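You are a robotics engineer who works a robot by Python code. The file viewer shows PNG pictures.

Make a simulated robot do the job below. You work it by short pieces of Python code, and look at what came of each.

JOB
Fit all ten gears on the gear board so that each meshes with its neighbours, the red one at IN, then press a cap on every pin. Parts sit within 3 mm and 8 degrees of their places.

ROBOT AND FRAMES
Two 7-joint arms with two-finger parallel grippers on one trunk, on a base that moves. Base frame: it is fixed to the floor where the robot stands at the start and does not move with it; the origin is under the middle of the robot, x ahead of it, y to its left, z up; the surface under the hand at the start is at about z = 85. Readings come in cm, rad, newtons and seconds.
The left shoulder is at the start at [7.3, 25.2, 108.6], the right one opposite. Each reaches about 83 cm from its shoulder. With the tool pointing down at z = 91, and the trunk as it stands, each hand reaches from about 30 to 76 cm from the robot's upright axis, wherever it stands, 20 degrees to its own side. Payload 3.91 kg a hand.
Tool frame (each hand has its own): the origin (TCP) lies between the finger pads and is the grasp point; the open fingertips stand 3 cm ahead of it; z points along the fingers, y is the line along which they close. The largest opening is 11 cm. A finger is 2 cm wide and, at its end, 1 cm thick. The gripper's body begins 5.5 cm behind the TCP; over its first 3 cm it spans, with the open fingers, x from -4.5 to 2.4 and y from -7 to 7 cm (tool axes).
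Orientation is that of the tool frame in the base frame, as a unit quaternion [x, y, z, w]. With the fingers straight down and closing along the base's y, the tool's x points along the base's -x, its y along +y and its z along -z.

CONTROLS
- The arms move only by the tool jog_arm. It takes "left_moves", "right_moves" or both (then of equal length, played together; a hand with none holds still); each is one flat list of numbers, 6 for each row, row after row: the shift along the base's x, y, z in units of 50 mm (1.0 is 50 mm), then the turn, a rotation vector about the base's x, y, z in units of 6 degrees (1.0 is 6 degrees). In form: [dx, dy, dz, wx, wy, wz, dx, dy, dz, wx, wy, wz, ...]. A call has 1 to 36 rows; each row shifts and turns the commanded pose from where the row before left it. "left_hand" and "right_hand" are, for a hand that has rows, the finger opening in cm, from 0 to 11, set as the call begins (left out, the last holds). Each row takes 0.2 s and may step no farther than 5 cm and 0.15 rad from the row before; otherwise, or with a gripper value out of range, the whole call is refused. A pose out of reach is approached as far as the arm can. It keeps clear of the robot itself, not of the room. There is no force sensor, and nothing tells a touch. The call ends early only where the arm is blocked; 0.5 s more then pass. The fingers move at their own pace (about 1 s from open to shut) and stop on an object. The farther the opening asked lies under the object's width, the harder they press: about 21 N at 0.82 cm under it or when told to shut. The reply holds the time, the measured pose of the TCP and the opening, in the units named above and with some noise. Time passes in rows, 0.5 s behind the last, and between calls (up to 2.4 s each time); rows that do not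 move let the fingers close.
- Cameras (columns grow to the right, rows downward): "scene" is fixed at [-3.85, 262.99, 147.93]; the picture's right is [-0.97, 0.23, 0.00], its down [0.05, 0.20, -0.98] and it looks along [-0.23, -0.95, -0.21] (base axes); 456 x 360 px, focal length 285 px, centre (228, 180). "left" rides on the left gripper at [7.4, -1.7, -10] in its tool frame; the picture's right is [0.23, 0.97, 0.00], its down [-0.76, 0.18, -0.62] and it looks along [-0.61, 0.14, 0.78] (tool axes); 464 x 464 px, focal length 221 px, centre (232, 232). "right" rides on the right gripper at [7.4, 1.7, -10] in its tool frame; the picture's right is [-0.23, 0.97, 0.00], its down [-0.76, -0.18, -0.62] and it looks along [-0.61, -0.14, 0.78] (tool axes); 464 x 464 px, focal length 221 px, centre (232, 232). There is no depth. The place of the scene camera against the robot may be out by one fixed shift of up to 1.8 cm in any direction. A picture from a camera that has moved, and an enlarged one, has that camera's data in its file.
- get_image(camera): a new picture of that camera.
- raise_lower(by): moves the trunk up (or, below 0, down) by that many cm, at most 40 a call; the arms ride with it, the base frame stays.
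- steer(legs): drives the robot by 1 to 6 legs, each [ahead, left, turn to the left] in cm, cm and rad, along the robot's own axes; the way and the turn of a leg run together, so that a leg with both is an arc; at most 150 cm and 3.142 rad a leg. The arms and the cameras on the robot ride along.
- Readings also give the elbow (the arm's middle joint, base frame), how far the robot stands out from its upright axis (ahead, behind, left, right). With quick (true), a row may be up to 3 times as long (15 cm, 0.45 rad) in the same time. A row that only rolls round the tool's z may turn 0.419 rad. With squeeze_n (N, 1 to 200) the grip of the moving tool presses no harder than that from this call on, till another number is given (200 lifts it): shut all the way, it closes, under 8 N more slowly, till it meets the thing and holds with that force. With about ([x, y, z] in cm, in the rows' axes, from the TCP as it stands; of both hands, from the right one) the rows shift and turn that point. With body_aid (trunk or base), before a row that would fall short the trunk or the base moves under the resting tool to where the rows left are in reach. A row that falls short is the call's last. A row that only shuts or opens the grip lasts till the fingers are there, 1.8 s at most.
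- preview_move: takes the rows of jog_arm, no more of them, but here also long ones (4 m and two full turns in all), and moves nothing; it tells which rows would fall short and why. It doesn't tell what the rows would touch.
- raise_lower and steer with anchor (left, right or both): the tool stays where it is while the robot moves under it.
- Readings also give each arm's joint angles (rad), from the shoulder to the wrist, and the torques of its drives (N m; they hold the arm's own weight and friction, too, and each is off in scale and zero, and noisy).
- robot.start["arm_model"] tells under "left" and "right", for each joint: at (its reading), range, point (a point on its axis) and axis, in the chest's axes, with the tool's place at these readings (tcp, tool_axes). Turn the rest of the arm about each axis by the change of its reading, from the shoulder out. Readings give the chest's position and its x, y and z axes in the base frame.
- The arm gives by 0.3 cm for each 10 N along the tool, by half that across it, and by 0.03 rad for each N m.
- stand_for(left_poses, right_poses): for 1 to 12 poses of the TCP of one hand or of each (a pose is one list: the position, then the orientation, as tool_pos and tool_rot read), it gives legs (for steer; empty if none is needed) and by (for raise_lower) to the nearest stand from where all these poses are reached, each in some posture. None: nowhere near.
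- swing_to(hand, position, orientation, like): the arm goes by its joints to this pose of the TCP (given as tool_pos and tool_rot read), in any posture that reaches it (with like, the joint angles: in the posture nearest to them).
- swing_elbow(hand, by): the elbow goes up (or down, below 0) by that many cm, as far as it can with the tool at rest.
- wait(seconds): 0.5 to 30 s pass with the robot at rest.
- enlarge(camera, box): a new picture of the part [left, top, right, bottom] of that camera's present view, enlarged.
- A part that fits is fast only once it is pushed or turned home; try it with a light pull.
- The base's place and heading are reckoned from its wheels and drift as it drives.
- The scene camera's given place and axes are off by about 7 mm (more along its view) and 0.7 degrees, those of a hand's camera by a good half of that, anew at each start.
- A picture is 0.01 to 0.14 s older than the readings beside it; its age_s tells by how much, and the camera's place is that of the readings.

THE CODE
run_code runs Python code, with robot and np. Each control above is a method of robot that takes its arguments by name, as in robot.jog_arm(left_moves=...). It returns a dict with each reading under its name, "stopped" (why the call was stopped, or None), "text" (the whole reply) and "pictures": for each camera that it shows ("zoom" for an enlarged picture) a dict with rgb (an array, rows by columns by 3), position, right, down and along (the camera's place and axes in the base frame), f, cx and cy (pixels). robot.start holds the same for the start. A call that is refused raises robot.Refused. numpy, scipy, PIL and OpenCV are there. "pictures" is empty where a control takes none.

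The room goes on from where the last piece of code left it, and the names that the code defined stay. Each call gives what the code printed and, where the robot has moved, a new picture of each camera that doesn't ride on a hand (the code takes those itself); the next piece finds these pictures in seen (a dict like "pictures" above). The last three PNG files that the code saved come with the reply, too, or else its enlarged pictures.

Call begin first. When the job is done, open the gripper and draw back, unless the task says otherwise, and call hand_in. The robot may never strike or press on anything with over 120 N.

Request:
begin()

```text
The code runs in /workdir/runs/start0.
time: 0.0
left_tool_pos: [34.84, 35.33, 106.83]
left_tool_rot: [0.0, 1.0, 0.0, 0.0]
left_grip_width: 10.98
left_joint angles: [0.52, 2.072, 0.37, 2.21, -0.97, 1.527, -2.416]
left_joint torques: [8.82, 10.84, 8.01, -6.04, -0.05, -0.08, -0.08]
left_elbow: [10.39, 53.92, 125.58]
right_tool_pos: [43.08, -1.16, 118.06]
right_tool_rot: [0.0, 1.0, 0.0, 0.0]
right_grip_width: 10.99
right_joint angles: [2.531, 0.171, -1.223, 1.461, -1.164, 2.002, -1.688]
right_joint torques: [17.23, 1.9, 5.33, -2.57, 0.17, 0.25, -0.01]
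right_elbow: [37.1, -28.15, 122.96]
trunk travel left (down, up): [-35.0, 16.4]
robot x, y, heading: [-0.13, -0.4, 0.001]
stands out: [48.1, 30.6, 62.0, 35.2]
chest position: [5.51, -0.11, 109.73]
chest axes: [[0.8595, 0.0, -0.5112], [0.0, 1.0, 0.0], [0.5112, 0.0, 0.8595]]
at 0 s; pictures: scene
```

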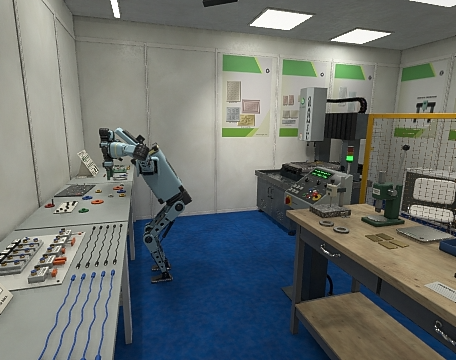

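```python
from PIL import Image
import cv2
def save(p,name,scale=1):
    im=Image.fromarray(np.array(p['rgb']).astype(np.uint8))
    if scale!=1: im=im.resize((int(im.width*scale),int(im.height*scale)),Image.LANCZOS)
    im.save(name)
print(robot.start.keys())
print(robot.start['arm_model'])
L=robot.get_image(camera='left'); R=robot.get_image(camera='right')
print(L['text'])
print({k:v for k,v in L['pictures']['left'].items() if k!='rgb'})
print({k:v for k,v in R['pictures']['right'].items() if k!='rgb'})
save(L['pictures']['left'],'l.png',2); save(R['pictures']['right'],'r.png',2)
Z=robot.enlarge(camera='scene',box=[30,140,150,235])
save(Z['pictures']['zoom'],'z.png')
```

```text
dict_keys(['stopped', 'text', 'time', 'left_tool_pos', 'left_tool_rot', 'left_grip_width', 'left_joint angles', 'left_joint torques', 'left_elbow', 'right_tool_pos', 'right_tool_rot', 'right_grip_width', 'right_joint angles', 'right_joint torques', 'right_elbow', 'trunk travel left (down, up)', 'robot x, y, heading', 'stands out', 'chest position', 'chest axes', 'pictures', 'arm_model'])
{'left': {'at': [0.51976, 2.07083, 0.37088, 2.20941, -0.9697, 1.52769, -2.41623], 'range': [[-1.15192, 2.96706], [-0.40143, 2.56563], [-2.56563, 2.56563], [0.03491, 2.51327], [-2.86234, 2.86234], [-2.00713, 2.00713], [-3.00197, 3.00197]], 'point': [[2.0, 18.2, 0.0], [2.0, 25.2, 0.0], [-0.38, 33.96, 4.15], [-3.97, 53.88, 16.07], [3.15, 49.17, 21.78], [17.03, 35.33, 29.0], [19.85, 35.33, 24.27]], 'axis': [[0.0, -1.0, 0.0], [0.8679, 0.0, 0.4967], [0.2382, -0.8775, -0.4162], [0.7208, 0.4469, -0.5299], [-0.6646, 0.6626, -0.3452], [0.57, 0.7484, 0.3392], [-0.5113, -0.0001, 0.8594]], 'slides': [False, False, False, False, False, False, False], 'tcp': [26.75, 35.33, 12.67], 'tool_axes': [[-0.8594, -0.0001, -0.5113], [-0.0002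, 1.0, 0.0], [0.5113, 0.0001, -0.8594]]}, 'right': {'at': [2.53003, 0.17174, -1.22382, 1.46119, -1.16326, 2.00172, -1.68738], 'range': [[-1.15192, 2.96706], [-0.40143, 2.56563], [-2.56563, 2.56563], [0.03491, 2.51327], [-2.86234, 2.86234], [-2.00713, 2.00713], [-3.00197, 3.00197]], 'point': [[2.0, -18.2, 0.0], [2.0, -25.2, 0.0], [7.65, -26.91, 8.05], [20.27, -28.11, 27.83], [20.81, -20.05, 34.18], [18.24, -1.2, 42.81], [21.05, -1.2, 38.09]], 'axis': [[0.0, -1.0, 0.0], [0.8187, 0.0, -0.5742], [0.5658, -0.1709, 0.8067], [-0.8033, -0.335, 0.4924], [-0.1231, 0.9023, 0.4131], [-0.8533, 0.1163, -0.5082], [0.5117, 0.0002, -0.8592]], 'slides': [False, False, False, False, False, False, False], 'tcp': [27.96, -1.2, 26.49], 'tool_axes': [[-0.8592, 0.0, -0.5117], [-0.0001, 1.0, 0.0002], [0.5117, 0.0002, -0.8592]]}}
taken
{'position': array([ 27.78,  33.7 , 116.75]), 'right': array([-0.2271,  0.9739,  0.0012]), 'down': array([0.761 , 0.1767, 0.6243]), 'along': array([ 0.6077,  0.1427, -0.7812]), 'f': 220.8, 'cx': 232.0, 'cy': 232.0, 'age_s': 0.07}
{'position': array([ 35.75,   0.45, 128.11]), 'right': array([2.278e-01, 9.737e-01, 7.000e-04]), 'down': array([ 0.7604, -0.1784,  0.6245]), 'along': array([ 0.6082, -0.1417, -0.781 ]), 'f': 220.8, 'cx': 232.0, 'cy': 232.0, 'age_s': 0.091}
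at 0 s; pictures: l.png, r.png, z.png
```

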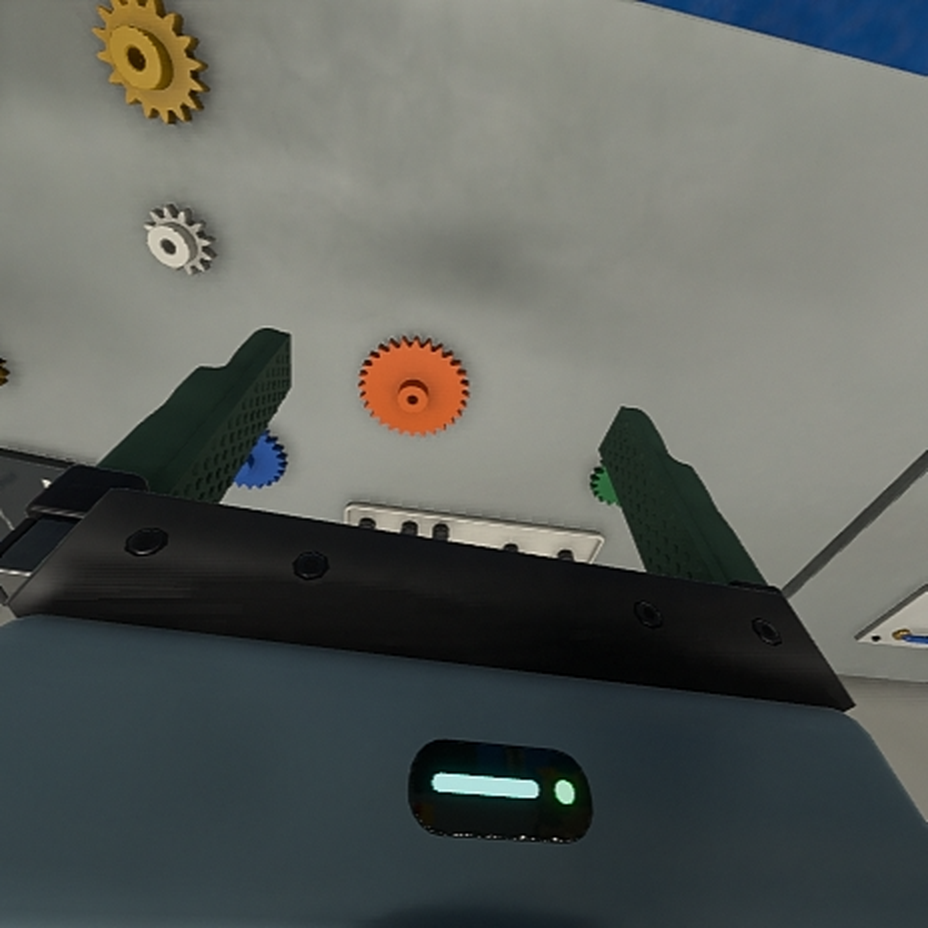

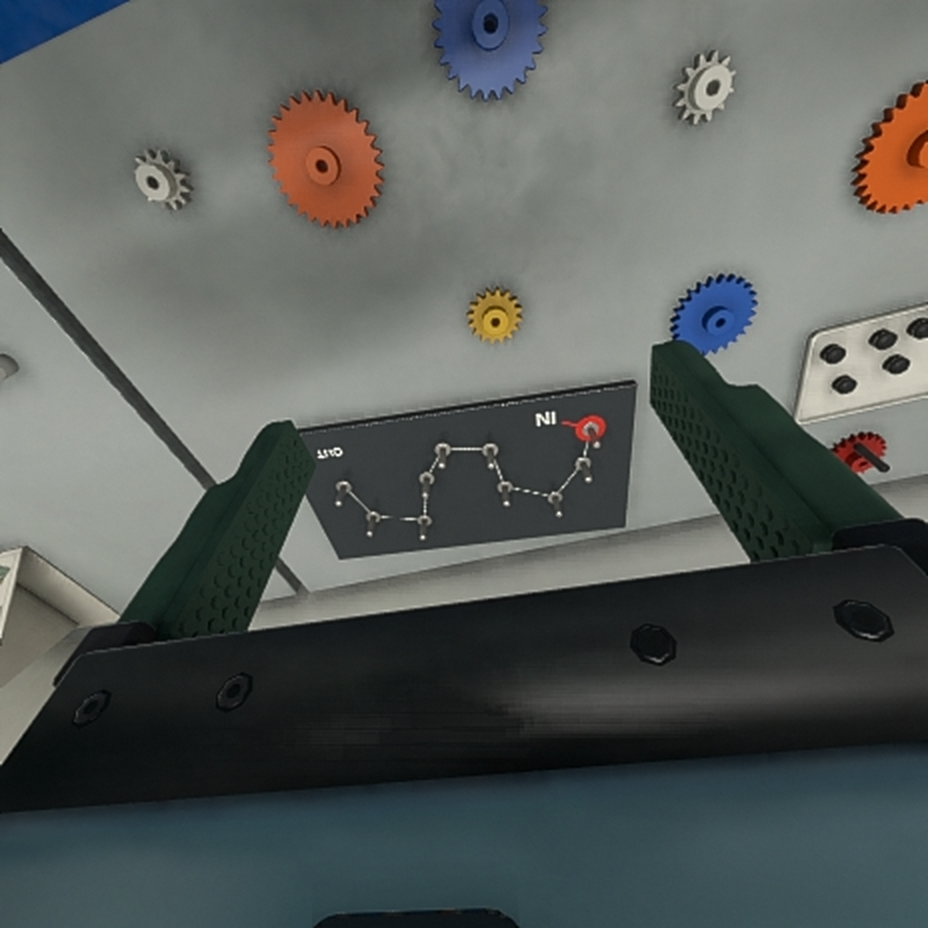

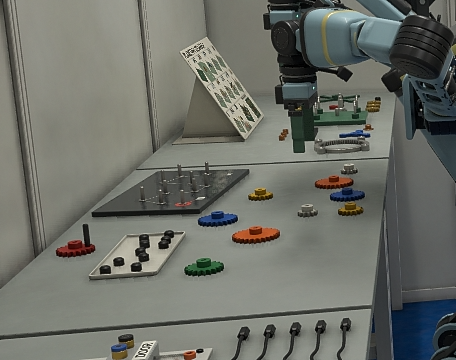

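```python
from scipy.spatial.transform import Rotation as Rot
np.set_printoptions(precision=3,suppress=True,linewidth=150)
def ray(p,u,v):
    d=np.array(p['along'])+np.array(p['right'])*(u-p['cx'])/p['f']+np.array(p['down'])*(v-p['cy'])/p['f']
    return np.array(p['position'],float),d/np.linalg.norm(d)
def onz(p,u,v,z):
    o,d=ray(p,u,v); return o+d*(z-o[2])/d[2]
def proj(p,X):
    d=np.array(X,float)-p['position']; z=d@p['along']
    return np.array([p['cx']+p['f']*(d@p['right'])/z,p['cy']+p['f']*(d@p['down'])/z]).T
pr=R['pictures']['right']; pl=L['pictures']['left']
for n,(u,v) in dict(white1=(153,183),orange1=(322,166),blue1=(490,24),white2=(712,90),yellow1=(495,322),blue2=(720,322),red=(860,452),IN=(590,428),OUT=(343,487),b1=(636,381),b2=(626,526),b3=(340,559),b4=(300,430),tray=(808,335)).items():
    print(n,onz(pr,u/2,v/2,86))
for n,(u,v) in dict(yellow2=(137,60),white2=(168,247),orange2=(412,399),green=(612,487),tray1=(348,505),tray2=(603,535)).items():
    print(n,onz(pl,u/2,v/2,86))
Z=robot.enlarge(camera='right',box=[140,150,330,340]); z=Z['pictures']['zoom']; print({k:v for k,v in z.items() if k!='rgb'},z['rgb'].shape)
save(z,'z.png',2)
Z=robot.enlarge(camera='scene',box=[40,170,140,220]); save(Z['pictures']['zoom'],'z2.png',2);print(Z['pictures']['zoom']['rgb'].shape)
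```

```text
white1 [ 34.461 -25.051  86.   ]
orange1 [ 36.514 -11.259  86.   ]
blue1 [31.668  3.252 86.   ]
white2 [38.713 18.336 86.   ]
yellow1 [52.035 -0.235 86.   ]
blue2 [57.021 21.051 86.   ]
red [77.568 39.336 86.   ]
IN [66.696  8.078 86.   ]
OUT [ 68.676 -23.049  86.   ]
b1 [61.726 13.16  86.   ]
b2 [84.268 12.022 86.   ]
b3 [ 81.829 -29.072  86.   ]
b4 [ 59.363 -24.408  86.   ]
tray [60.395 29.704 86.   ]
yellow2 [29.59  16.882 86.   ]
white2 [38.681 16.841 86.   ]
orange2 [46.177 33.771 86.   ]
green [51.254 53.355 86.   ]
tray1 [59.144 29.59  86.   ]
tray2 [57.541 55.286 86.   ]
{'position': array([ 35.75,   0.45, 128.11]), 'right': array([0.228, 0.974, 0.001]), 'down': array([ 0.76 , -0.178,  0.625]), 'along': array([ 0.608, -0.142, -0.781]), 'f': 539.3, 'cx': 224.7, 'cy': 200.3, 'age_s': 0.091} (464, 464, 3)
(360, 456, 3)
at 0 s; pictures: z.png, z2.png
```

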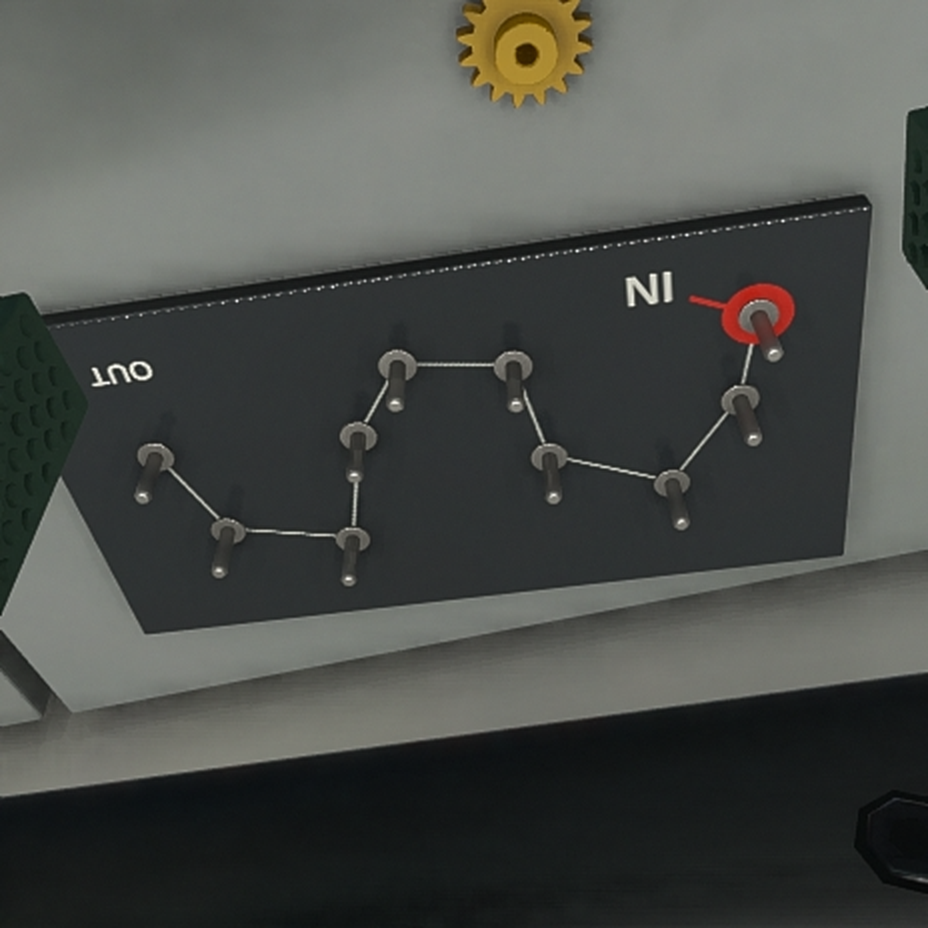

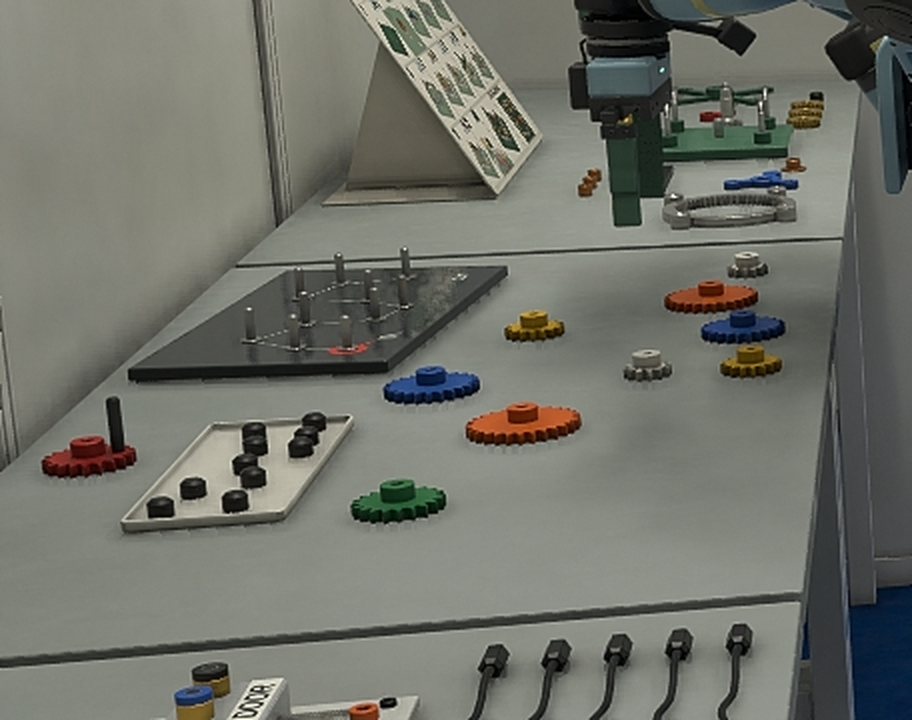

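```python
Z=robot.enlarge(camera='scene',box=[70,110,240,300]); save(Z['pictures']['zoom'],'z2.png',2)
print(onz(pl,640/2,2/2,85),onz(pl,926/2,75/2,85),onz(pr,0,62/2,85),onz(pr,130/2,0,85))
zp=np.array([(758,315),(740,399),(672,483),(548,458),(513,366),(397,365),(358,436),(352,539),(227,529),(155,457)])/2
pins0=np.array([onz(z,u,v,86.5) for u,v in zp]);print(pins0)
print(np.linalg.norm(np.diff(pins0,axis=0),axis=1))
dn=[0,1,0,0]
print(robot.stand_for(right_poses=[list(p[:2])+[91]+dn for p in pins0])['text'])
print(robot.stand_for(left_poses=[list(p[:2])+[91]+dn for p in pins0])['text'])
print(robot.stand_for(left_poses=[[77,39,90]+dn])['text'])
```

```text
[21.603 41.361 85.   ] [20.612 57.716 85.   ] [ 25.426 -31.554  85.   ] [ 24.863 -20.261  85.   ]
[[ 66.469   8.019  86.5  ]
 [ 71.33    6.885  86.5  ]
 [ 76.234   3.039  86.5  ]
 [ 73.007  -3.011  86.5  ]
 [ 66.775  -3.631  86.5  ]
 [ 65.442  -9.055  86.5  ]
 [ 69.334 -12.137  86.5  ]
 [ 76.426 -14.54   86.5  ]
 [ 74.119 -20.962  86.5  ]
 [ 68.313 -22.719  86.5  ]]
[4.991 6.232 6.856 6.263 5.585 4.964 7.489 6.823 6.066]
legs: [[7.5, 7.5, 0.0], [0.0, 0.0, 0.524]]
by: 0.0
legs: [[0.0, -7.5, 0.0], [0.0, 0.0, -1.047]]
by: 0.0
legs: [[7.5, 15.0, 0.0], [0.0, 0.0, -0.524]]
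by: 0.0
at 0 s; pictures: scene, z2.png
```

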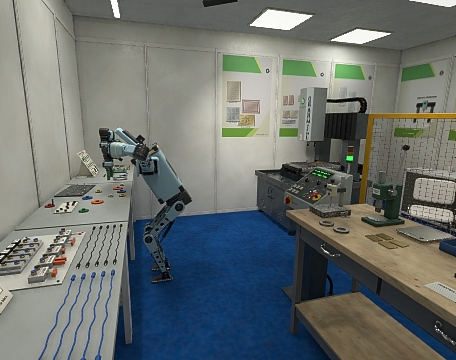

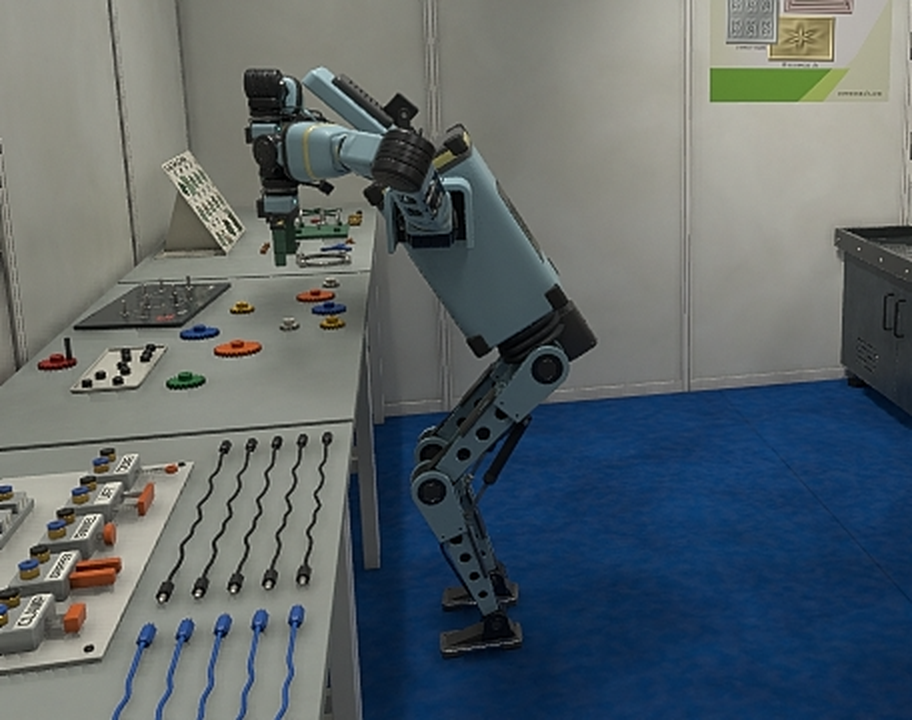

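```python
print(L.keys())
rs=[robot.wait(seconds=0.5) for i in range(6)]
for r in rs: print(r['time'],r['right_tool_pos'],r['right_tool_rot'],r['left_tool_pos'],r['right_grip_width'],r['chest position'],r['robot x, y, heading'])
print(rs[-1]['text'])
for i in range(4):
    p=robot.get_image(camera='right')['pictures']['right']; print(p['position'],p['along'],p['age_s'])
cur=np.array(rs[-1]['right_tool_pos'])
for tgt in [(76.4,-14.5,90),(74,-21,90),(76.2,3,90),(66,8,90),(31.7,3,89),(36.5,-11,89),(34.5,-25,89)]:
    d=(np.array(tgt)-cur)/5
    print(tgt,robot.preview_move(right_moves=list(d)+[0,0,0])['text'])
```

```text
dict_keys(['stopped', 'text', 'taken', 'pictures'])
0.5 [43.08, -1.15, 118.05] [0.0, 1.0, 0.0, 0.0] [34.84, 35.34, 106.84] 10.99 [5.51, -0.11, 109.73] [-0.13, -0.4, 0.001]
1.0 [43.08, -1.16, 118.05] [0.0, 1.0, 0.0, 0.0] [34.84, 35.33, 106.83] 10.99 [5.51, -0.11, 109.73] [-0.13, -0.4, 0.001]
1.5 [43.08, -1.16, 118.06] [0.0, 1.0, 0.0, 0.0] [34.84, 35.33, 106.83] 10.99 [5.51, -0.11, 109.73] [-0.13, -0.4, 0.001]
2.0 [43.08, -1.16, 118.06] [0.0, 1.0, 0.0, 0.0] [34.84, 35.33, 106.83] 10.99 [5.51, -0.11, 109.73] [-0.13, -0.4, 0.001]
2.5 [43.08, -1.16, 118.06] [0.0, 1.0, 0.0, 0.0] [34.84, 35.33, 106.83] 10.99 [5.51, -0.11, 109.73] [-0.13, -0.4, 0.001]
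3.1 [43.08, -1.16, 118.06] [0.0, 1.0, 0.0, 0.0] [34.84, 35.33, 106.84] 10.99 [5.51, -0.11, 109.73] [-0.13, -0.4, 0.001]
time: 3.1
left_tool_pos: [34.84, 35.33, 106.84]
left_tool_rot: [0.0, 1.0, 0.0, 0.0]
left_grip_width: 10.98
left_joint angles: [0.52, 2.072, 0.37, 2.21, -0.97, 1.527, -2.416]
left_joint torques: [8.95, 10.92, 8.0, -6.0, -0.04, -0.07, -0.07]
left_elbow: [10.39, 53.92, 125.58]
right_tool_pos: [43.08, -1.16, 118.06]
right_tool_rot: [0.0, 1.0, 0.0, 0.0]
right_grip_width: 10.99
right_joint angles: [2.531, 0.171, -1.223, 1.461, -1.164, 2.002, -1.688]
right_joint torques: [17.37, 2.23, 5.45, -2.73, 0.16, 0.24, -0.06]
right_elbow: [37.1, -28.15, 122.96]
trunk travel left (down, up): [-35.0, 16.4]
robot x, y, heading: [-0.13, -0.4, 0.001]
stands out: [48.1, 30.6, 62.0, 35.2]
chest position: [5.51, -0.11, 109.73]
chest axes: [[0.8595, 0.0, -0.5112], [0.0, 1.0, 0.0], [0.5112, 0.0, 0.8595]]
[ 35.75   0.45 128.11] [ 0.608 -0.142 -0.781] 0.096
[ 35.75   0.45 128.11] [ 0.608 -0.142 -0.781] 0.096
[ 35.75   0.45 128.11] [ 0.608 -0.142 -0.781] 0.096
[ 35.75   0.45 128.11] [ 0.608 -0.142 -0.781] 0.096
(76.4, -14.5, 90) right hand would fall short: row 1 (row 1: the arm is stretched; short by 8.9 cm and 0.0 rad; no clear posture reaches the last pose from here; it does with the base 10.0 cm ahead and 0.0 to the left and the trunk moved by -15.0; with body_aid the robot looks for a place from which the rows are in reach)
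(74, -21, 90) right hand would fall short: row 1 (row 1: joint 7 at its end (1 is at the shoulder); short by 4.2 cm and 0.0 rad; no clear posture reaches the last pose from here; it does with the base 10.0 cm ahead and 0.0 to the left; it does with the tool turned by [0.0, -0.524, 0.0] rad about the base axes; with body_aid the robot looks for a place from which the rows are in reach)
(76.2, 3, 90) right hand would fall short: row 1 (row 1: the arm is stretched; short by 15.8 cm and 0.0 rad; no clear posture reaches the last pose from here; it does with the base 20.0 cm ahead and 0.0 to the left; with body_aid the robot looks for a place from which the rows are in reach)
(66, 8, 90) right hand would fall short: row 1 (row 1: the arm would meet the robot's body; short by 7.6 cm and 0.0 rad; no clear posture reaches the last pose from here; it does with the base 10.0 cm ahead and 0.0 to the left; it does with the tool turned by [0.367, -0.367, 0.0] rad about the base axes; with body_aid the robot looks for a place from which the rows are in reach)
(31.7, 3, 89) every row is in reach
(36.5, -11, 89) every row is in reach
(34.5, -25, 89) every row is in reach
at 3 s; pictures: scene
```

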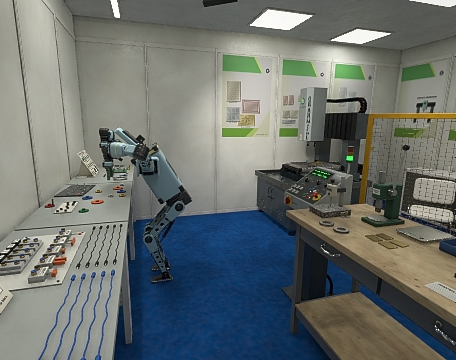

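```python
import json, pickle
ST=rs[-1]
def upd(r):
    global ST
    if 'left_tool_pos' in r: ST=r
    return r
def pose(h):
    return np.array(ST[h+'_tool_pos'],float),Rot.from_quat(ST[h+'_tool_rot'])
DOWN=Rot.from_quat([0,1,0,0])
def ori(yaw=0,pitch=0,roll=0):
    # degrees; pitch>0: fingers point forward (after yaw)
    return Rot.from_euler('z',yaw,degrees=True)*Rot.from_euler('y',-pitch,degrees=True)*Rot.from_euler('x',roll,degrees=True)*DOWN
def rows_to(p0,r0,p1,r1,step=3.0,astep=0.12):
    d=np.array(p1,float)-p0; w=(r1*r0.inv()).as_rotvec()
    n=int(max(1,np.ceil(np.linalg.norm(d)/step),np.ceil(np.linalg.norm(w)/astep)))
    return [list(d/n/5)+list(np.degrees(w)/n/6)]*n
def flat(rows): return [float(x) for r in rows for x in r]
def path_rows(h,wps,step=3.0,astep=0.12):
    p,r=pose(h); rows=[]
    for p1,r1 in wps:
        if r1 is None: r1=r
        rows+=rows_to(p,r,p1,r1,step,astep); p,r=np.array(p1,float),r1
    return rows
def prev(h,wps):
    p,r=pose(h); rows=[]
    for p1,r1 in wps:
        if r1 is None: r1=r
        rows+=rows_to(p,r,p1,r1,15,0.6); p,r=np.array(p1,float),r1
    return robot.preview_move(**{h+'_moves':flat(rows)})['text']
def go(h,wps,hand=None,step=3.0,astep=0.12,verbose=True,**kw):
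    rows=path_rows(h,wps,step,astep)
    for i in range(0,len(rows),36):
        a={h+'_moves':flat(rows[i:i+36])}
        if hand is not None: a[h+'_hand']=hand
        r=upd(robot.jog_arm(**a,**kw))
        if r['stopped']: print('STOPPED',r['stopped']); break
    p,q=pose(h); e=p-np.array(wps[-1][0])
    if verbose: print(h,'at',p,'err',e,'rot err',None if wps[-1][1] is None else np.degrees((q*wps[-1][1].inv()).as_rotvec()),'grip',ST[h+'_grip_width'])
    return r
AM=robot.start['arm_model']
def fk(h,q):
    m=AM[h]; Rr=np.eye(3); t=np.zeros(3); pts=[];axs=[]
    for i in range(7):
        a=np.array(m['axis'][i]);a=a/np.linalg.norm(a); p=np.array(m['point'][i])
        pts.append(Rr@p+t); axs.append(Rr@a)
        Ri=Rot.from_rotvec(a*(q[i]-m['at'][i])).as_matrix()
        t=t+Rr@(p-Ri@p); Rr=Rr@Ri
    return Rr@np.array(m['tcp'])+t, Rr@np.array(m['tool_axes']).T, np.array(pts), np.array(axs)
Z=robot.enlarge(camera='scene',box=[100,190,190,300]); 
im=Z['pictures']['zoom']['rgb'].astype(float); Image.fromarray((255*(im/255)**0.55).astype(np.uint8)).resize((912,720),Image.LANCZOS).save('z2.png')
print(Z['text'])
```

```text
3.27 times; it has an f, cx and cy of its own
at 3 s; pictures: z2.png
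```

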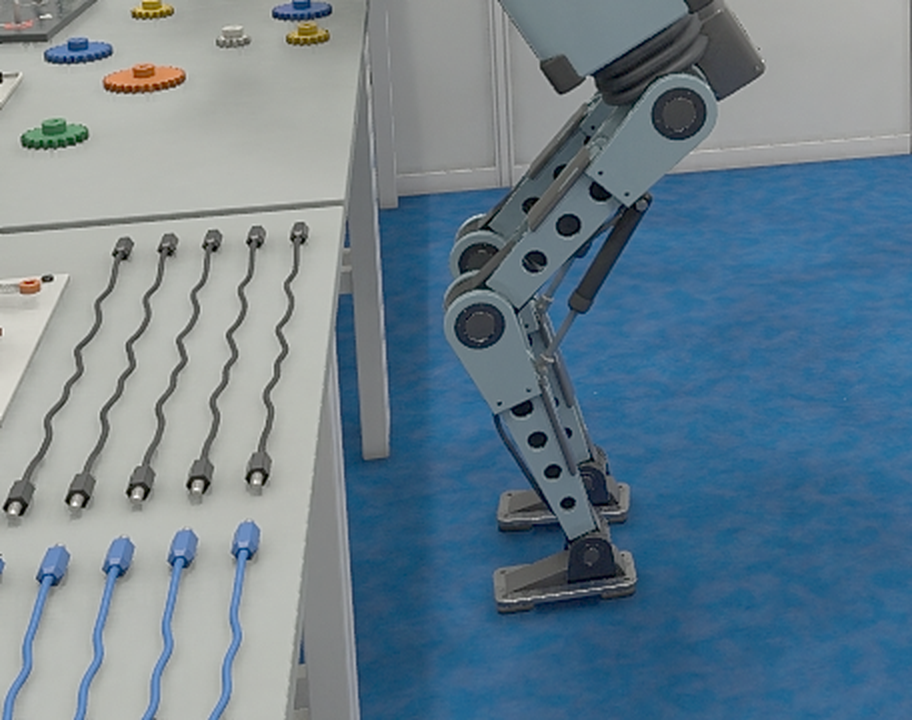

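```python
print(prev('right',[((38,-28,108),ori())]))
go('right',[((38,-28,108),ori())])
print(prev('left',[((42,20,102),ori())]))
go('left',[((42,20,102),ori())])
def snap(h):
    return robot.get_image(camera=h)['pictures'][h]
def zoom(h,u,v,half):
    u=float(np.clip(u,half,464-half)); v=float(np.clip(v,half,464-half))
    return robot.enlarge(camera=h,box=[u-half,v-half,u+half,v+half])['pictures']['zoom']
p=snap('left'); save(p,'l.png',2)
u,v=proj(p,(38.7,16.9,86)); z1=zoom('left',u,v,39); save(z1,'z.png',2); print({k:v for k,v in z1.items() if k!='rgb'})
u,v=proj(p,(57,21,86)); z2=zoom('left',u,v,39); save(z2,'z2.png',2)
```

```text
every row is in reach
right at [ 37.97 -28.03 108.02] err [-0.03 -0.03  0.02] rot err [ 0.115 -0.115  0.   ] grip 10.99
every row is in reach
left at [ 42.17  20.08 102.  ] err [0.17 0.08 0.  ] rot err [0. 0. 0.] grip 10.98
{'position': array([ 34.93,  18.36, 112.04]), 'right': array([-0.228,  0.974,  0.   ]), 'down': array([0.762, 0.178, 0.622]), 'along': array([ 0.606,  0.142, -0.783]), 'f': 1313.7, 'cx': 365.8, 'cy': 1026.2, 'age_s': 0.076}
at 7 s; pictures: scene, l.png, z.png, z2.png
```

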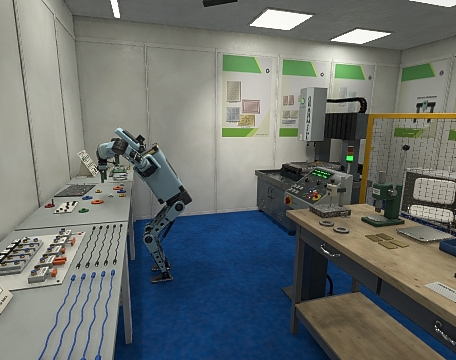

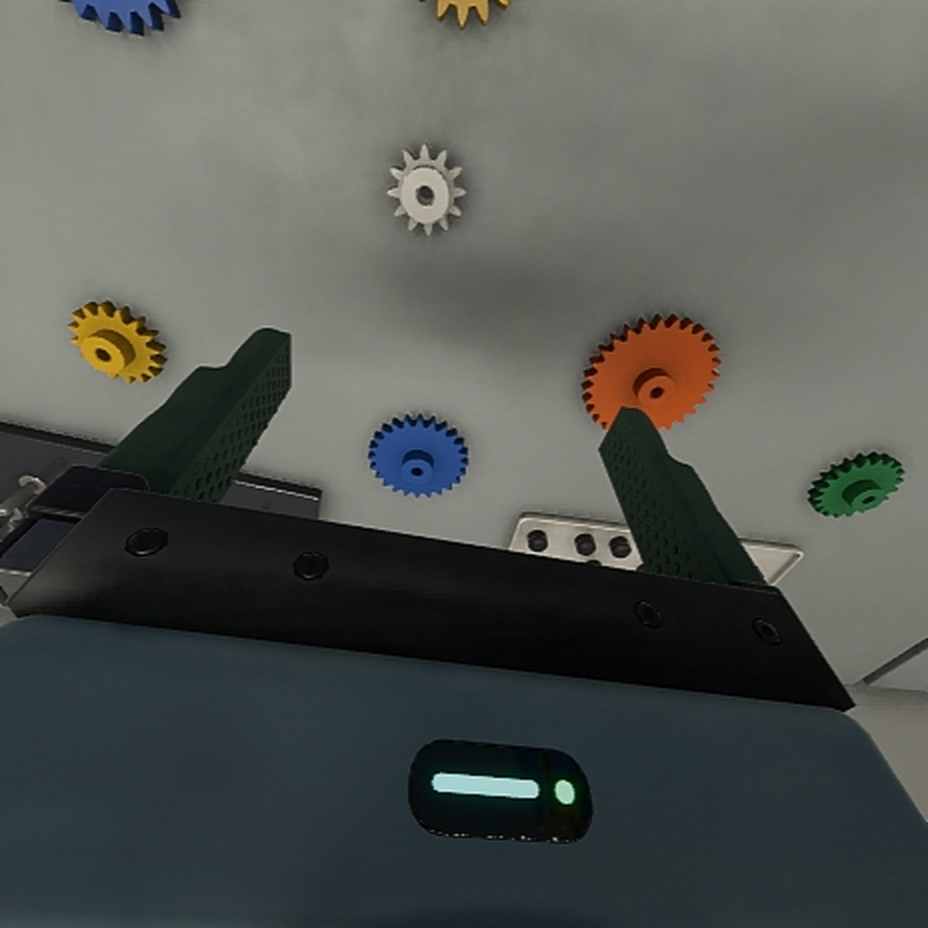

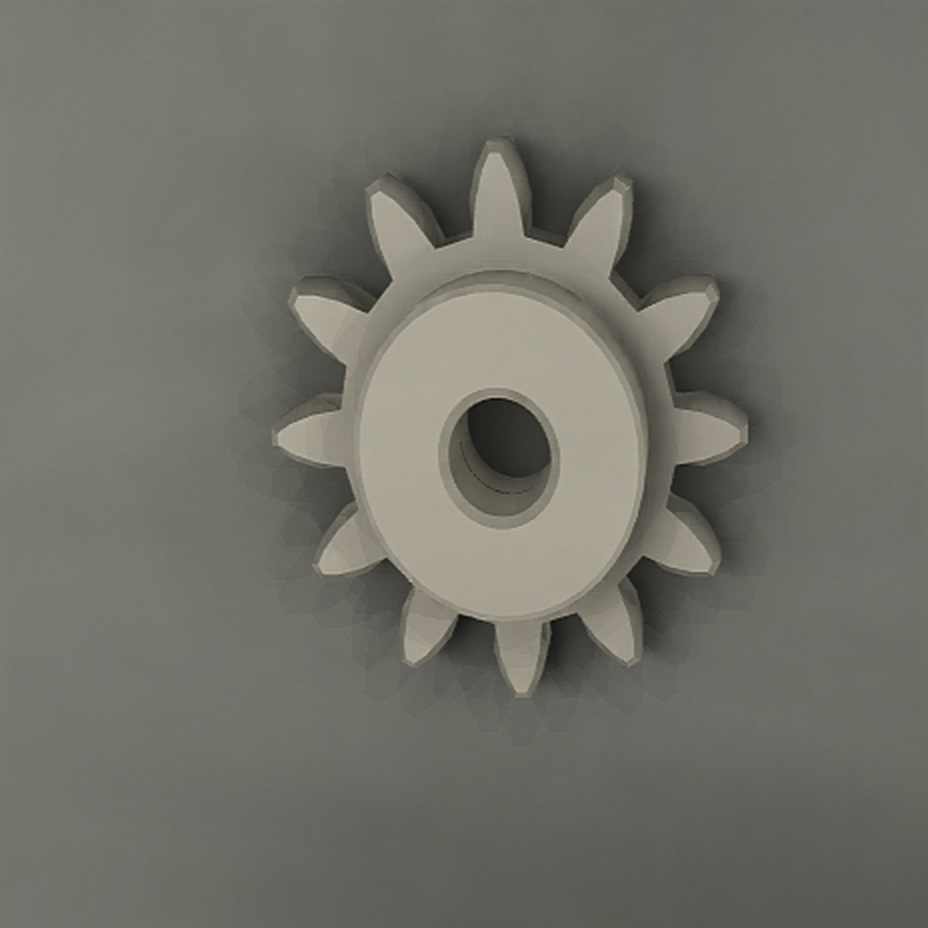

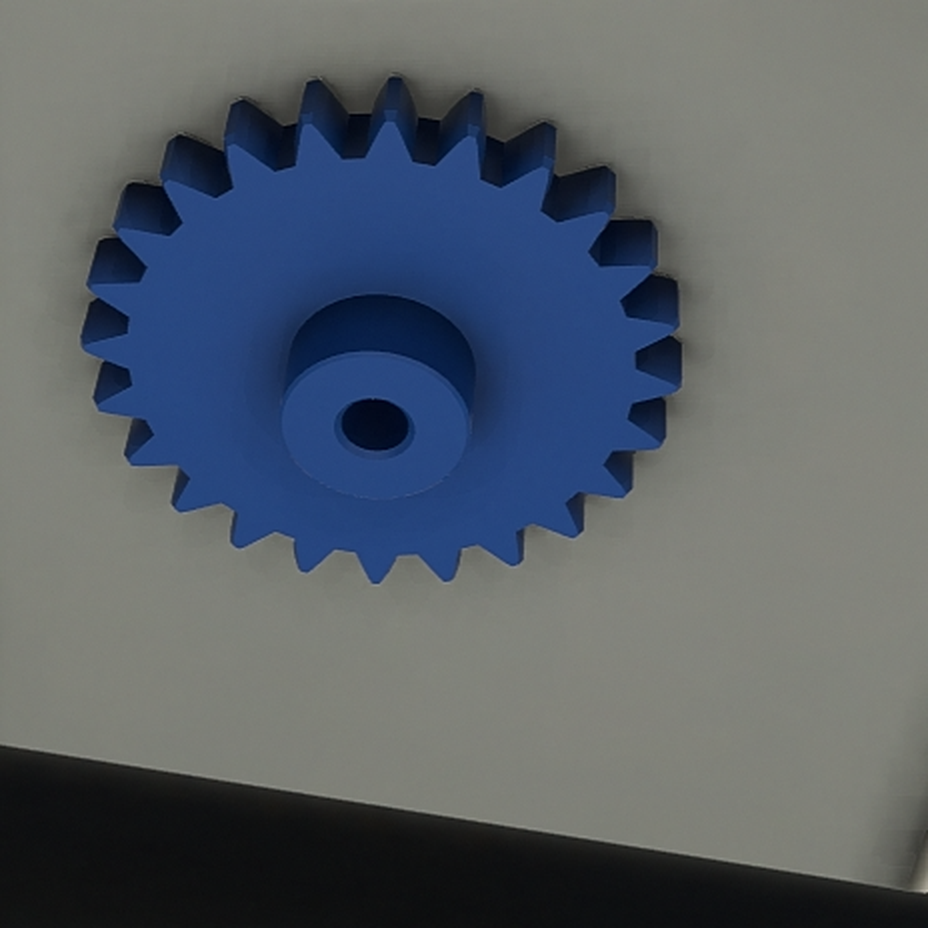

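```python
G0=dict(white1=(34.6,-24.6),orange1=(36.5,-11),blue1=(31.7,3),yellow1=(51.8,-0.3),white2=(38.7,17.1),yellow2=(29.6,17),blue2=(56.6,20.7),orange2=(46,33.7),green=(51,53),red=(77,39))
MASK={}
m=np.zeros((464,464),np.uint8)
for poly in [[(290,332),(255,330),(225,365),(190,372),(95,468),(0,520),(0,620),(220,505),(292,385)],[(622,405),(645,412),(668,458),(692,465),(760,585),(640,575),(598,450)],[(0,520),(105,488),(780,588),(927,700),(927,927),(0,927)]]:
    cv2.fillPoly(m,[(np.array(poly)/2).astype(np.int32)],255)
MASK['left']=cv2.dilate(m,np.ones((17,17),np.uint8)); MASK['right']=MASK['left'][:,::-1].copy()
def visible(h,uv,marg=12):
    u,v=uv
    return marg<u<464-marg and marg<v<464-marg and MASK[h][int(v),int(u)]==0
CAL={'left':[],'right':[]}
def collect(h,targets,z=86.8):
    p=snap(h); got=[]
    for n,xy in targets.items():
        X=np.array([xy[0],xy[1],z if len(xy)==2 else xy[2]])
        if (X-p['position'])@p['along']<3: continue
        uv=proj(p,X)
        if visible(h,uv) and np.linalg.norm(X-p['position'])<42:
            zz=zoom(h,uv[0],uv[1],39); CAL[h].append(dict(n=n,pic=zz,view=ST['time'])); got.append(n)
    return got
print(collect('left',G0))
posesL=[((40,18,95),ori(0)),((42,22,97),ori(45)),((44,24,98),ori(80)),((44,15,98),ori(-45)),((45,14,100),ori(-80)),((50,22,100),ori(0,-25)),((42,20,99),ori(0,20)),((45,22,100),ori(0,0,22)),((45,18,100),ori(0,0,-22)),((52,20,95),ori(0)),((48,20,108),ori(0))]
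for P in posesL:
    t=prev('left',[P])
    if 'every row' not in t: print(P[0],t); continue
    go('left',[P]); print(collect('left',G0), ST['left_joint angles'],ST['chest position'])
```

```text
['yellow1', 'white2', 'blue2']
left at [39.96 17.95 95.01] err [-0.04 -0.05  0.01] rot err [0.115 0.    0.   ] grip 10.98
['white2'] [-0.361, 2.428, 0.986, 2.222, -1.222, 1.206, -1.847] [5.56, 0.03, 109.59]
left at [42.09 22.11 96.9 ] err [ 0.09  0.11 -0.1 ] rot err [-0.361 -0.026  0.028] grip 10.98
['white2', 'orange2'] [-0.25, 2.354, 0.876, 2.154, -1.157, 1.227, -1.253] [5.54, 0.02, 109.6]
left at [44.08 24.   98.04] err [0.08 0.   0.04] rot err [0.    0.    0.022] grip 10.98
['white2', 'yellow2', 'blue2', 'orange2'] [-0.183, 2.368, 0.794, 2.075, -1.1, 1.227, -0.761] [5.57, 0.03, 109.42]
left at [44.12 14.98 98.05] err [ 0.12 -0.02  0.05] rot err [ 0.018 -0.256 -0.284] grip 10.98
['blue1', 'white2'] [-0.508, 2.491, 1.218, 2.026, -1.208, 1.381, -2.663] [5.58, 0.05, 109.47]
(45, 14, 100) left hand would fall short: row 2 (row 2: joint 1, 2, 6, 7 at its end (1 is at the shoulder); short by 0.6 cm and 0.14 rad; another posture of the arm reaches the last pose; with body_aid the robot looks for a place from which the rows are in reach)
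left at [50.01 22.12 99.98] err [ 0.01  0.12 -0.02] rot err [-0.174 -0.178  0.273] grip 10.98
['white2', 'blue2', 'orange2', 'green'] [-0.557, 2.56, 1.082, 1.477, -0.85, 1.726, -2.375] [5.62, 0.03, 109.66]
left at [41.95 19.95 98.91] err [-0.05 -0.05 -0.09] rot err [0.186 0.077 0.265] grip 10.98
['yellow1', 'white2', 'blue2', 'orange2'] [-0.257, 2.309, 1.031, 2.365, -1.518, 1.225, -1.691] [5.6, -0.01, 109.59]
left at [ 45.05  21.99 100.13] err [ 0.05 -0.01  0.13] rot err [ 0.013  0.134 -0.091] grip 10.98
['white2', 'blue2', 'orange2'] [-0.361, 2.56, 1.044, 1.981, -1.239, 1.625, -1.95] [5.46, -0.02, 109.55]
left at [44.9  17.98 99.89] err [-0.1  -0.02 -0.11] rot err [-0.013 -0.091  0.134] grip 10.98
['white2', 'blue2', 'orange2'] [-0.518, 2.21, 1.22, 2.04, -1.068, 1.173, -2.14] [5.69, -0.15, 109.73]
left at [52.21 20.11 95.03] err [0.21 0.11 0.03] rot err [0.    0.    0.115] grip 10.98
['blue2', 'orange2'] [-0.553, 2.487, 1.087, 1.758, -1.225, 1.337, -2.171] [5.59, -0.02, 109.44]
left at [ 47.93  19.97 108.07] err [-0.07 -0.03  0.07] rot err [-0.115  0.     0.115] grip 10.98
['yellow1', 'white2', 'blue2', 'orange2'] [-0.344, 2.445, 1.213, 1.787, -1.042, 1.574, -2.145] [5.57, 0.0, 109.74]
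at 26 s; pictures: scene, 100_zoom.png, 101_zoom.png, 102_zoom.png
```

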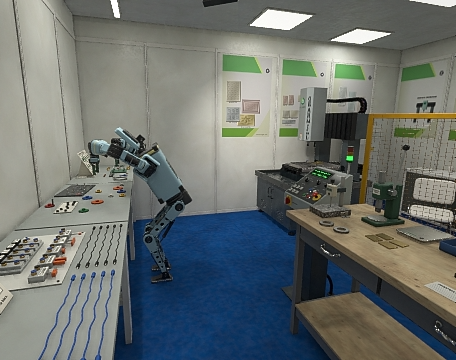

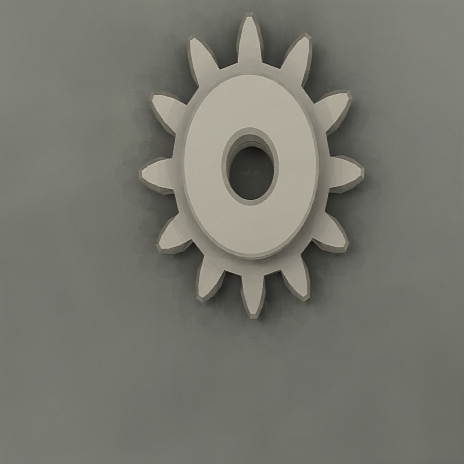

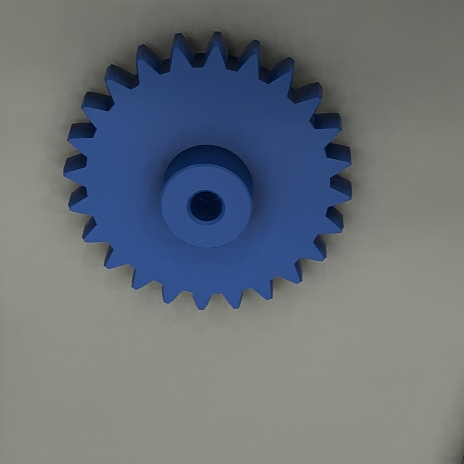

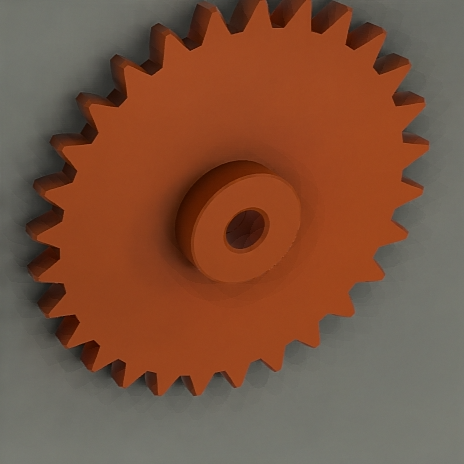

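```python
from scipy import ndimage as ndi, optimize as opt
def rect(p,c,half,res,ex=(1,0,0),ey=(0,1,0)):
    # top view: image up = +ex, image left = +ey
    n=int(round(2*half/res))+1; a=(np.arange(n)-(n-1)/2)*res
    A,B=np.meshgrid(-a,-a,indexing='ij')
    X=np.array(c,float)+A[...,None]*np.array(ex)+B[...,None]*np.array(ey)
    uv=proj(p,X.reshape(-1,3)).reshape(n,n,2)-0.5
    return cv2.remap(np.ascontiguousarray(p['rgb']).astype(np.uint8),uv[...,0].astype(np.float32),uv[...,1].astype(np.float32),cv2.INTER_CUBIC)
def r2w(c,half,res,row,col,ex=(1,0,0),ey=(0,1,0)):
    n=int(round(2*half/res))+1
    return np.array(c,float)-(row-(n-1)/2)*res*np.array(ex)-(col-(n-1)/2)*res*np.array(ey)
def grad(im,s=1.0):
    g=np.log(im.astype(float).max(2)+8)
    return ndi.gaussian_filter(g,s,order=(1,0)),ndi.gaussian_filter(g,s,order=(0,1))
TH=np.linspace(0,2*np.pi,120,endpoint=False)
def ringscore(gy,gx,r,c,rad,cap=0.03):
    yy=r+rad*np.sin(TH); xx=c+rad*np.cos(TH)
    g=ndi.map_coordinates(gy,[yy,xx],order=1)*np.sin(TH)+ndi.map_coordinates(gx,[yy,xx],order=1)*np.cos(TH)
    return np.mean(np.tanh(g/cap))
def ringmap(gy,gx,rad,cap=0.03):
    mag=np.hypot(gy,gx)+1e-9; w=np.tanh(mag/cap)/mag
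    k=int(rad+3); yy,xx=np.mgrid[-k:k+1,-k:k+1]; rr=np.hypot(yy,xx)+1e-9
    ring=np.exp(-(rr-rad)**2/2/0.8**2); ring/=ring.sum()
    return cv2.filter2D(gy*w,-1,ring*yy/rr)+cv2.filter2D(gx*w,-1,ring*xx/rr)
def tile(ims,ncol):
    h,w=ims[0].shape[:2]; nr=(len(ims)+ncol-1)//ncol
    T=np.zeros((nr*h,ncol*w,3),np.uint8)
    for i,im in enumerate(ims): T[i//ncol*h:i//ncol*h+h,i%ncol*w:i%ncol*w+w]=im
    return T
def find_bore(p,c,half=2.4,res=0.0125,rads=np.arange(0.36,0.54,0.0125)):
    im=rect(p,c,half,res); gy,gx=grad(im)
    best=(-1,)
    for rad in rads:
        M=ringmap(gy,gx,rad/res); i=np.unravel_index(M.argmax(),M.shape)
        if M[i]>best[0]: best=(M[i],i[0],i[1],rad/res)
    o=opt.minimize(lambda x:-ringscore(gy,gx,*x),best[1:],method='Nelder-Mead',options=dict(xatol=0.02,fatol=1e-5,initial_simplex=np.array(best[1:])+np.vstack([np.zeros(3),np.eye(3)*0.7])))
    return r2w(c,half,res,o.x[0],o.x[1]),o.x[2]*res,-o.fun,im,o.x
ims=[]
for o in CAL['left']:
    X,rad,sc,im,x=find_bore(o['pic'],list(G0[o['n']])+[86.8])
    o['X']=X;o['uv']=proj(o['pic'],X);o['sc']=sc;o['rad']=rad
    print(o['n'],o['view'],X,round(rad,3),round(sc,2))
    im=im.copy(); cv2.circle(im,(int(x[1]*16),int(x[0]*16)),int(x[2]*16),(0,255,0),1,cv2.LINE_AA,4)
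    ims.append(cv2.getRectSubPix(im,(180,180),(float(x[1]),float(x[0]))))
Image.fromarray(tile(ims,7)).save('t.png')
```

```text
yellow1 7.3 [51.206 -0.418 86.8  ] 0.42 1.0
white2 7.3 [38.482 17.231 86.8  ] 0.421 1.0
blue2 7.3 [55.951 19.726 86.8  ] 0.414 1.0
white2 8.4 [38.602 17.288 86.8  ] 0.507 0.87
white2 10.2 [38.713 17.322 86.8  ] 0.423 1.0
orange2 10.2 [46.054 33.81  86.8  ] 0.416 1.0
white2 11.8 [38.49  17.645 86.8  ] 0.424 1.0
yellow2 11.8 [29.552 17.606 86.8  ] 0.425 1.0
blue2 11.8 [56.043 20.16  86.8  ] 0.421 1.0
orange2 11.8 [45.889 34.129 86.8  ] 0.417 1.0
blue1 15.9 [31.719  2.822 86.8  ] 0.424 1.0
white2 15.9 [38.382 17.194 86.8  ] 0.426 0.99
white2 17.9 [38.445 17.316 86.8  ] 0.423 1.0
blue2 17.9 [56.019 19.848 86.8  ] 0.419 1.0
orange2 17.9 [45.866 33.886 86.8  ] 0.421 1.0
green 17.9 [50.787 54.741 86.8  ] 0.409 1.0
yellow1 19.8 [51.392 -0.295 86.8  ] 0.412 1.0
white2 19.8 [38.658 17.395 86.8  ] 0.425 0.95
blue2 19.8 [56.221 19.902 86.8  ] 0.411 1.0
orange2 19.8 [46.11 34.03 86.8 ] 0.421 1.0
white2 21.1 [38.495 17.543 86.8  ] 0.426 1.0
blue2 21.1 [55.994 20.076 86.8  ] 0.416 1.0
orange2 21.1 [45.908 34.199 86.8  ] 0.421 1.0
white2 23.0 [38.577 17.181 86.8  ] 0.427 1.0
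blue2 23.0 [56.221 19.647 86.8  ] 0.418 1.0
orange2 23.0 [46.072 33.789 86.8  ] 0.423 1.0
blue2 24.3 [55.898 19.795 86.8  ] 0.42 1.0
orange2 24.3 [45.759 33.838 86.8  ] 0.424 1.0
yellow1 25.7 [51.249 -0.281 86.8  ] 0.42 1.0
white2 25.7 [38.474 17.383 86.8  ] 0.423 1.0
blue2 25.7 [56.035 19.899 86.8  ] 0.416 1.0
orange2 25.7 [45.893 33.964 86.8  ] 0.421 1.0
at 26 s; pictures: t.png
```

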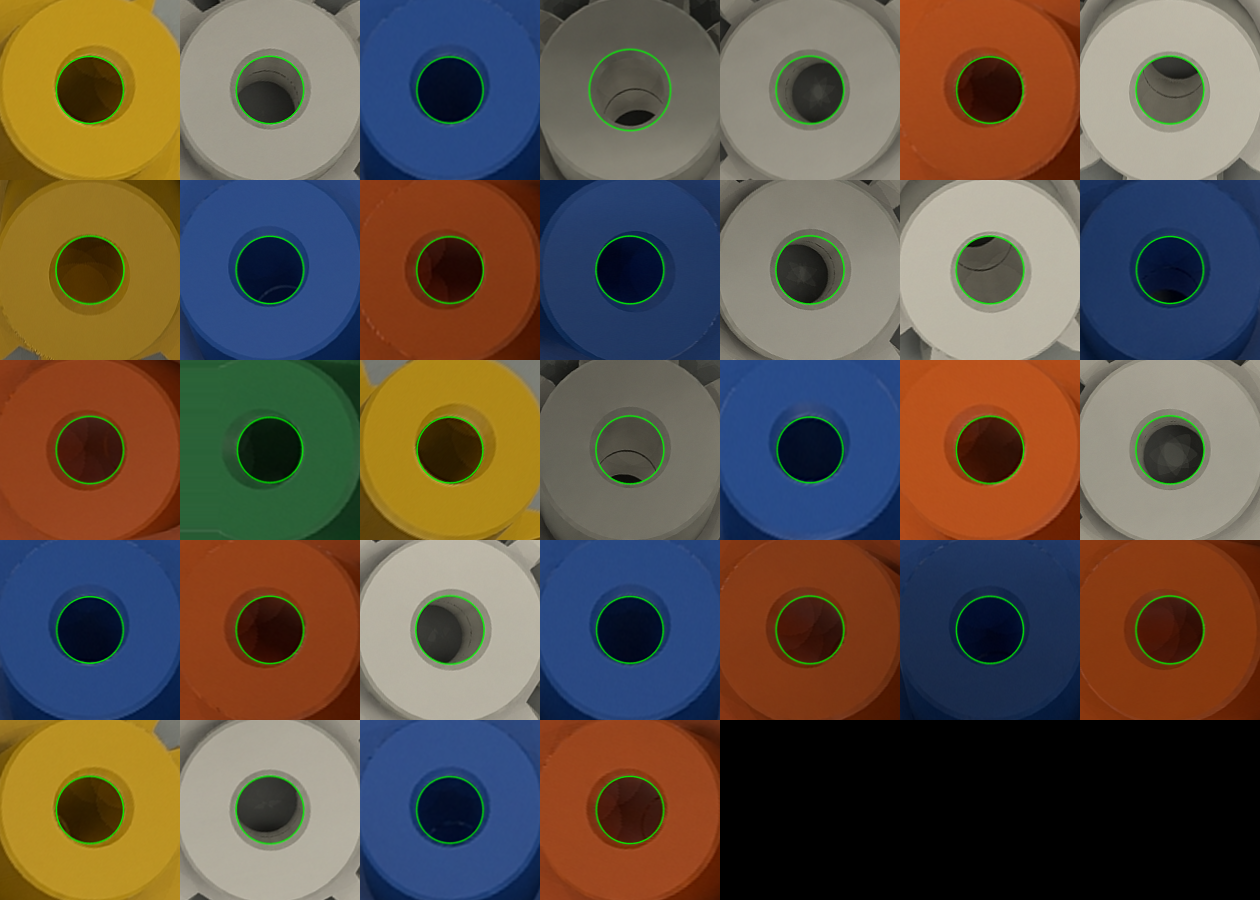

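```python
def corr(p,d):
    # d: 3 shift + 3 rotvec in the camera's own axes
    Rm=np.array([p['right'],p['down'],p['along']]).T
    U,_,Vt=np.linalg.svd(Rm); Rm=U@Vt
    q=dict(p); q['position']=np.array(p['position'])+Rm@d[:3]
    R2=Rm@Rot.from_rotvec(d[3:6]).as_matrix()
    q['right'],q['down'],q['along']=R2.T
    if len(d)>6: q['f']=p['f']*(1+d[6])
    return q
def bundle(h,obs,nd=6,samez=True):
    names=sorted(set(o['n'] for o in obs))
    x0=np.concatenate([np.zeros(nd)]+[np.mean([o['X'] for o in obs if o['n']==n],0) for n in names])
    def res(x):
        P=x[nd:].reshape(-1,3); r=[]
        for o in obs:
            q=corr(o['pic'],x[:nd]); X=P[names.index(o['n'])]
            oo,dd=ray(q,*o['uv']); v=X-oo; r+=list(v-dd*(v@dd))
        if samez: r+=list((P[:,2]-P[:,2].mean())*0.5)
        return np.array(r)
    s=opt.least_squares(res,x0,loss='soft_l1',f_scale=0.02)
    r=res(s.x)[:3*len(obs)].reshape(-1,3)
    cov=np.linalg.pinv(s.jac.T@s.jac)*np.mean(r**2)*1.5
    print('d',s.x[:3],np.degrees(s.x[3:6]),s.x[6:nd],'sd',np.sqrt(np.diag(cov))[:3],np.degrees(np.sqrt(np.diag(cov))[3:6]),'rms',np.sqrt((r**2).sum(1).mean()))
    print('res',np.linalg.norm(r,axis=1))
    P=dict(zip(names,s.x[nd:].reshape(-1,3)))
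    for n in names: print(n,P[n])
    return s.x[:nd],P
def detect(h):
  for o in CAL[h]:
    X,rad,sc,im,x=find_bore(o['pic'],list(G0[o['n']])+[86.8],rads=np.arange(0.40,0.445,0.0125))
    o['X']=X;o['uv']=proj(o['pic'],X);o['sc']=sc;o['rad']=rad
detect('left')
obs=[o for o in CAL['left'] if o['sc']>0.9 and o['rad']<0.45]
dL,PL=bundle('left',obs)
bundle('left',obs,7);
```

```text
d [ 0.3    0.047 -0.548] [-0.289 -0.118 -0.47 ] [] sd [0.153 0.151 0.136] [0.28  0.354 0.232] rms 0.09592326580165575
res [0.097 0.089 0.114 0.211 0.169 0.021 0.    0.009 0.029 0.    0.005 0.09  0.135 0.098 0.    0.015 0.086 0.03  0.037 0.055 0.051 0.124 0.017 0.025
 0.018 0.208 0.259 0.024 0.016 0.024 0.025]
blue1 [31.64   2.814 87.112]
blue2 [56.006 20.046 87.12 ]
green [50.595 55.161 87.112]
orange2 [45.689 34.113 87.11 ]
white2 [38.321 17.415 87.079]
yellow1 [51.291 -0.373 87.138]
yellow2 [29.364 17.328 87.112]
d [ 0.297  0.06  -0.589] [-0.258 -0.111 -0.47 ] [0.002] sd [0.156 0.179 0.322] [0.361 0.363 0.23 ] rms 0.09578925323264112
res [0.092 0.088 0.114 0.212 0.168 0.023 0.    0.009 0.033 0.    0.006 0.092 0.131 0.098 0.    0.014 0.084 0.031 0.037 0.05  0.054 0.125 0.018 0.028
 0.017 0.207 0.262 0.027 0.015 0.024 0.024]
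blue1 [31.639  2.809 87.111]
blue2 [56.008 20.048 87.117]
green [50.596 55.131 87.111]
orange2 [45.692 34.108 87.111]
white2 [38.32  17.414 87.076]
yellow1 [51.295 -0.365 87.137]
yellow2 [29.358 17.326 87.111]
at 26 s; pictures: none, as the robot has not moved
```

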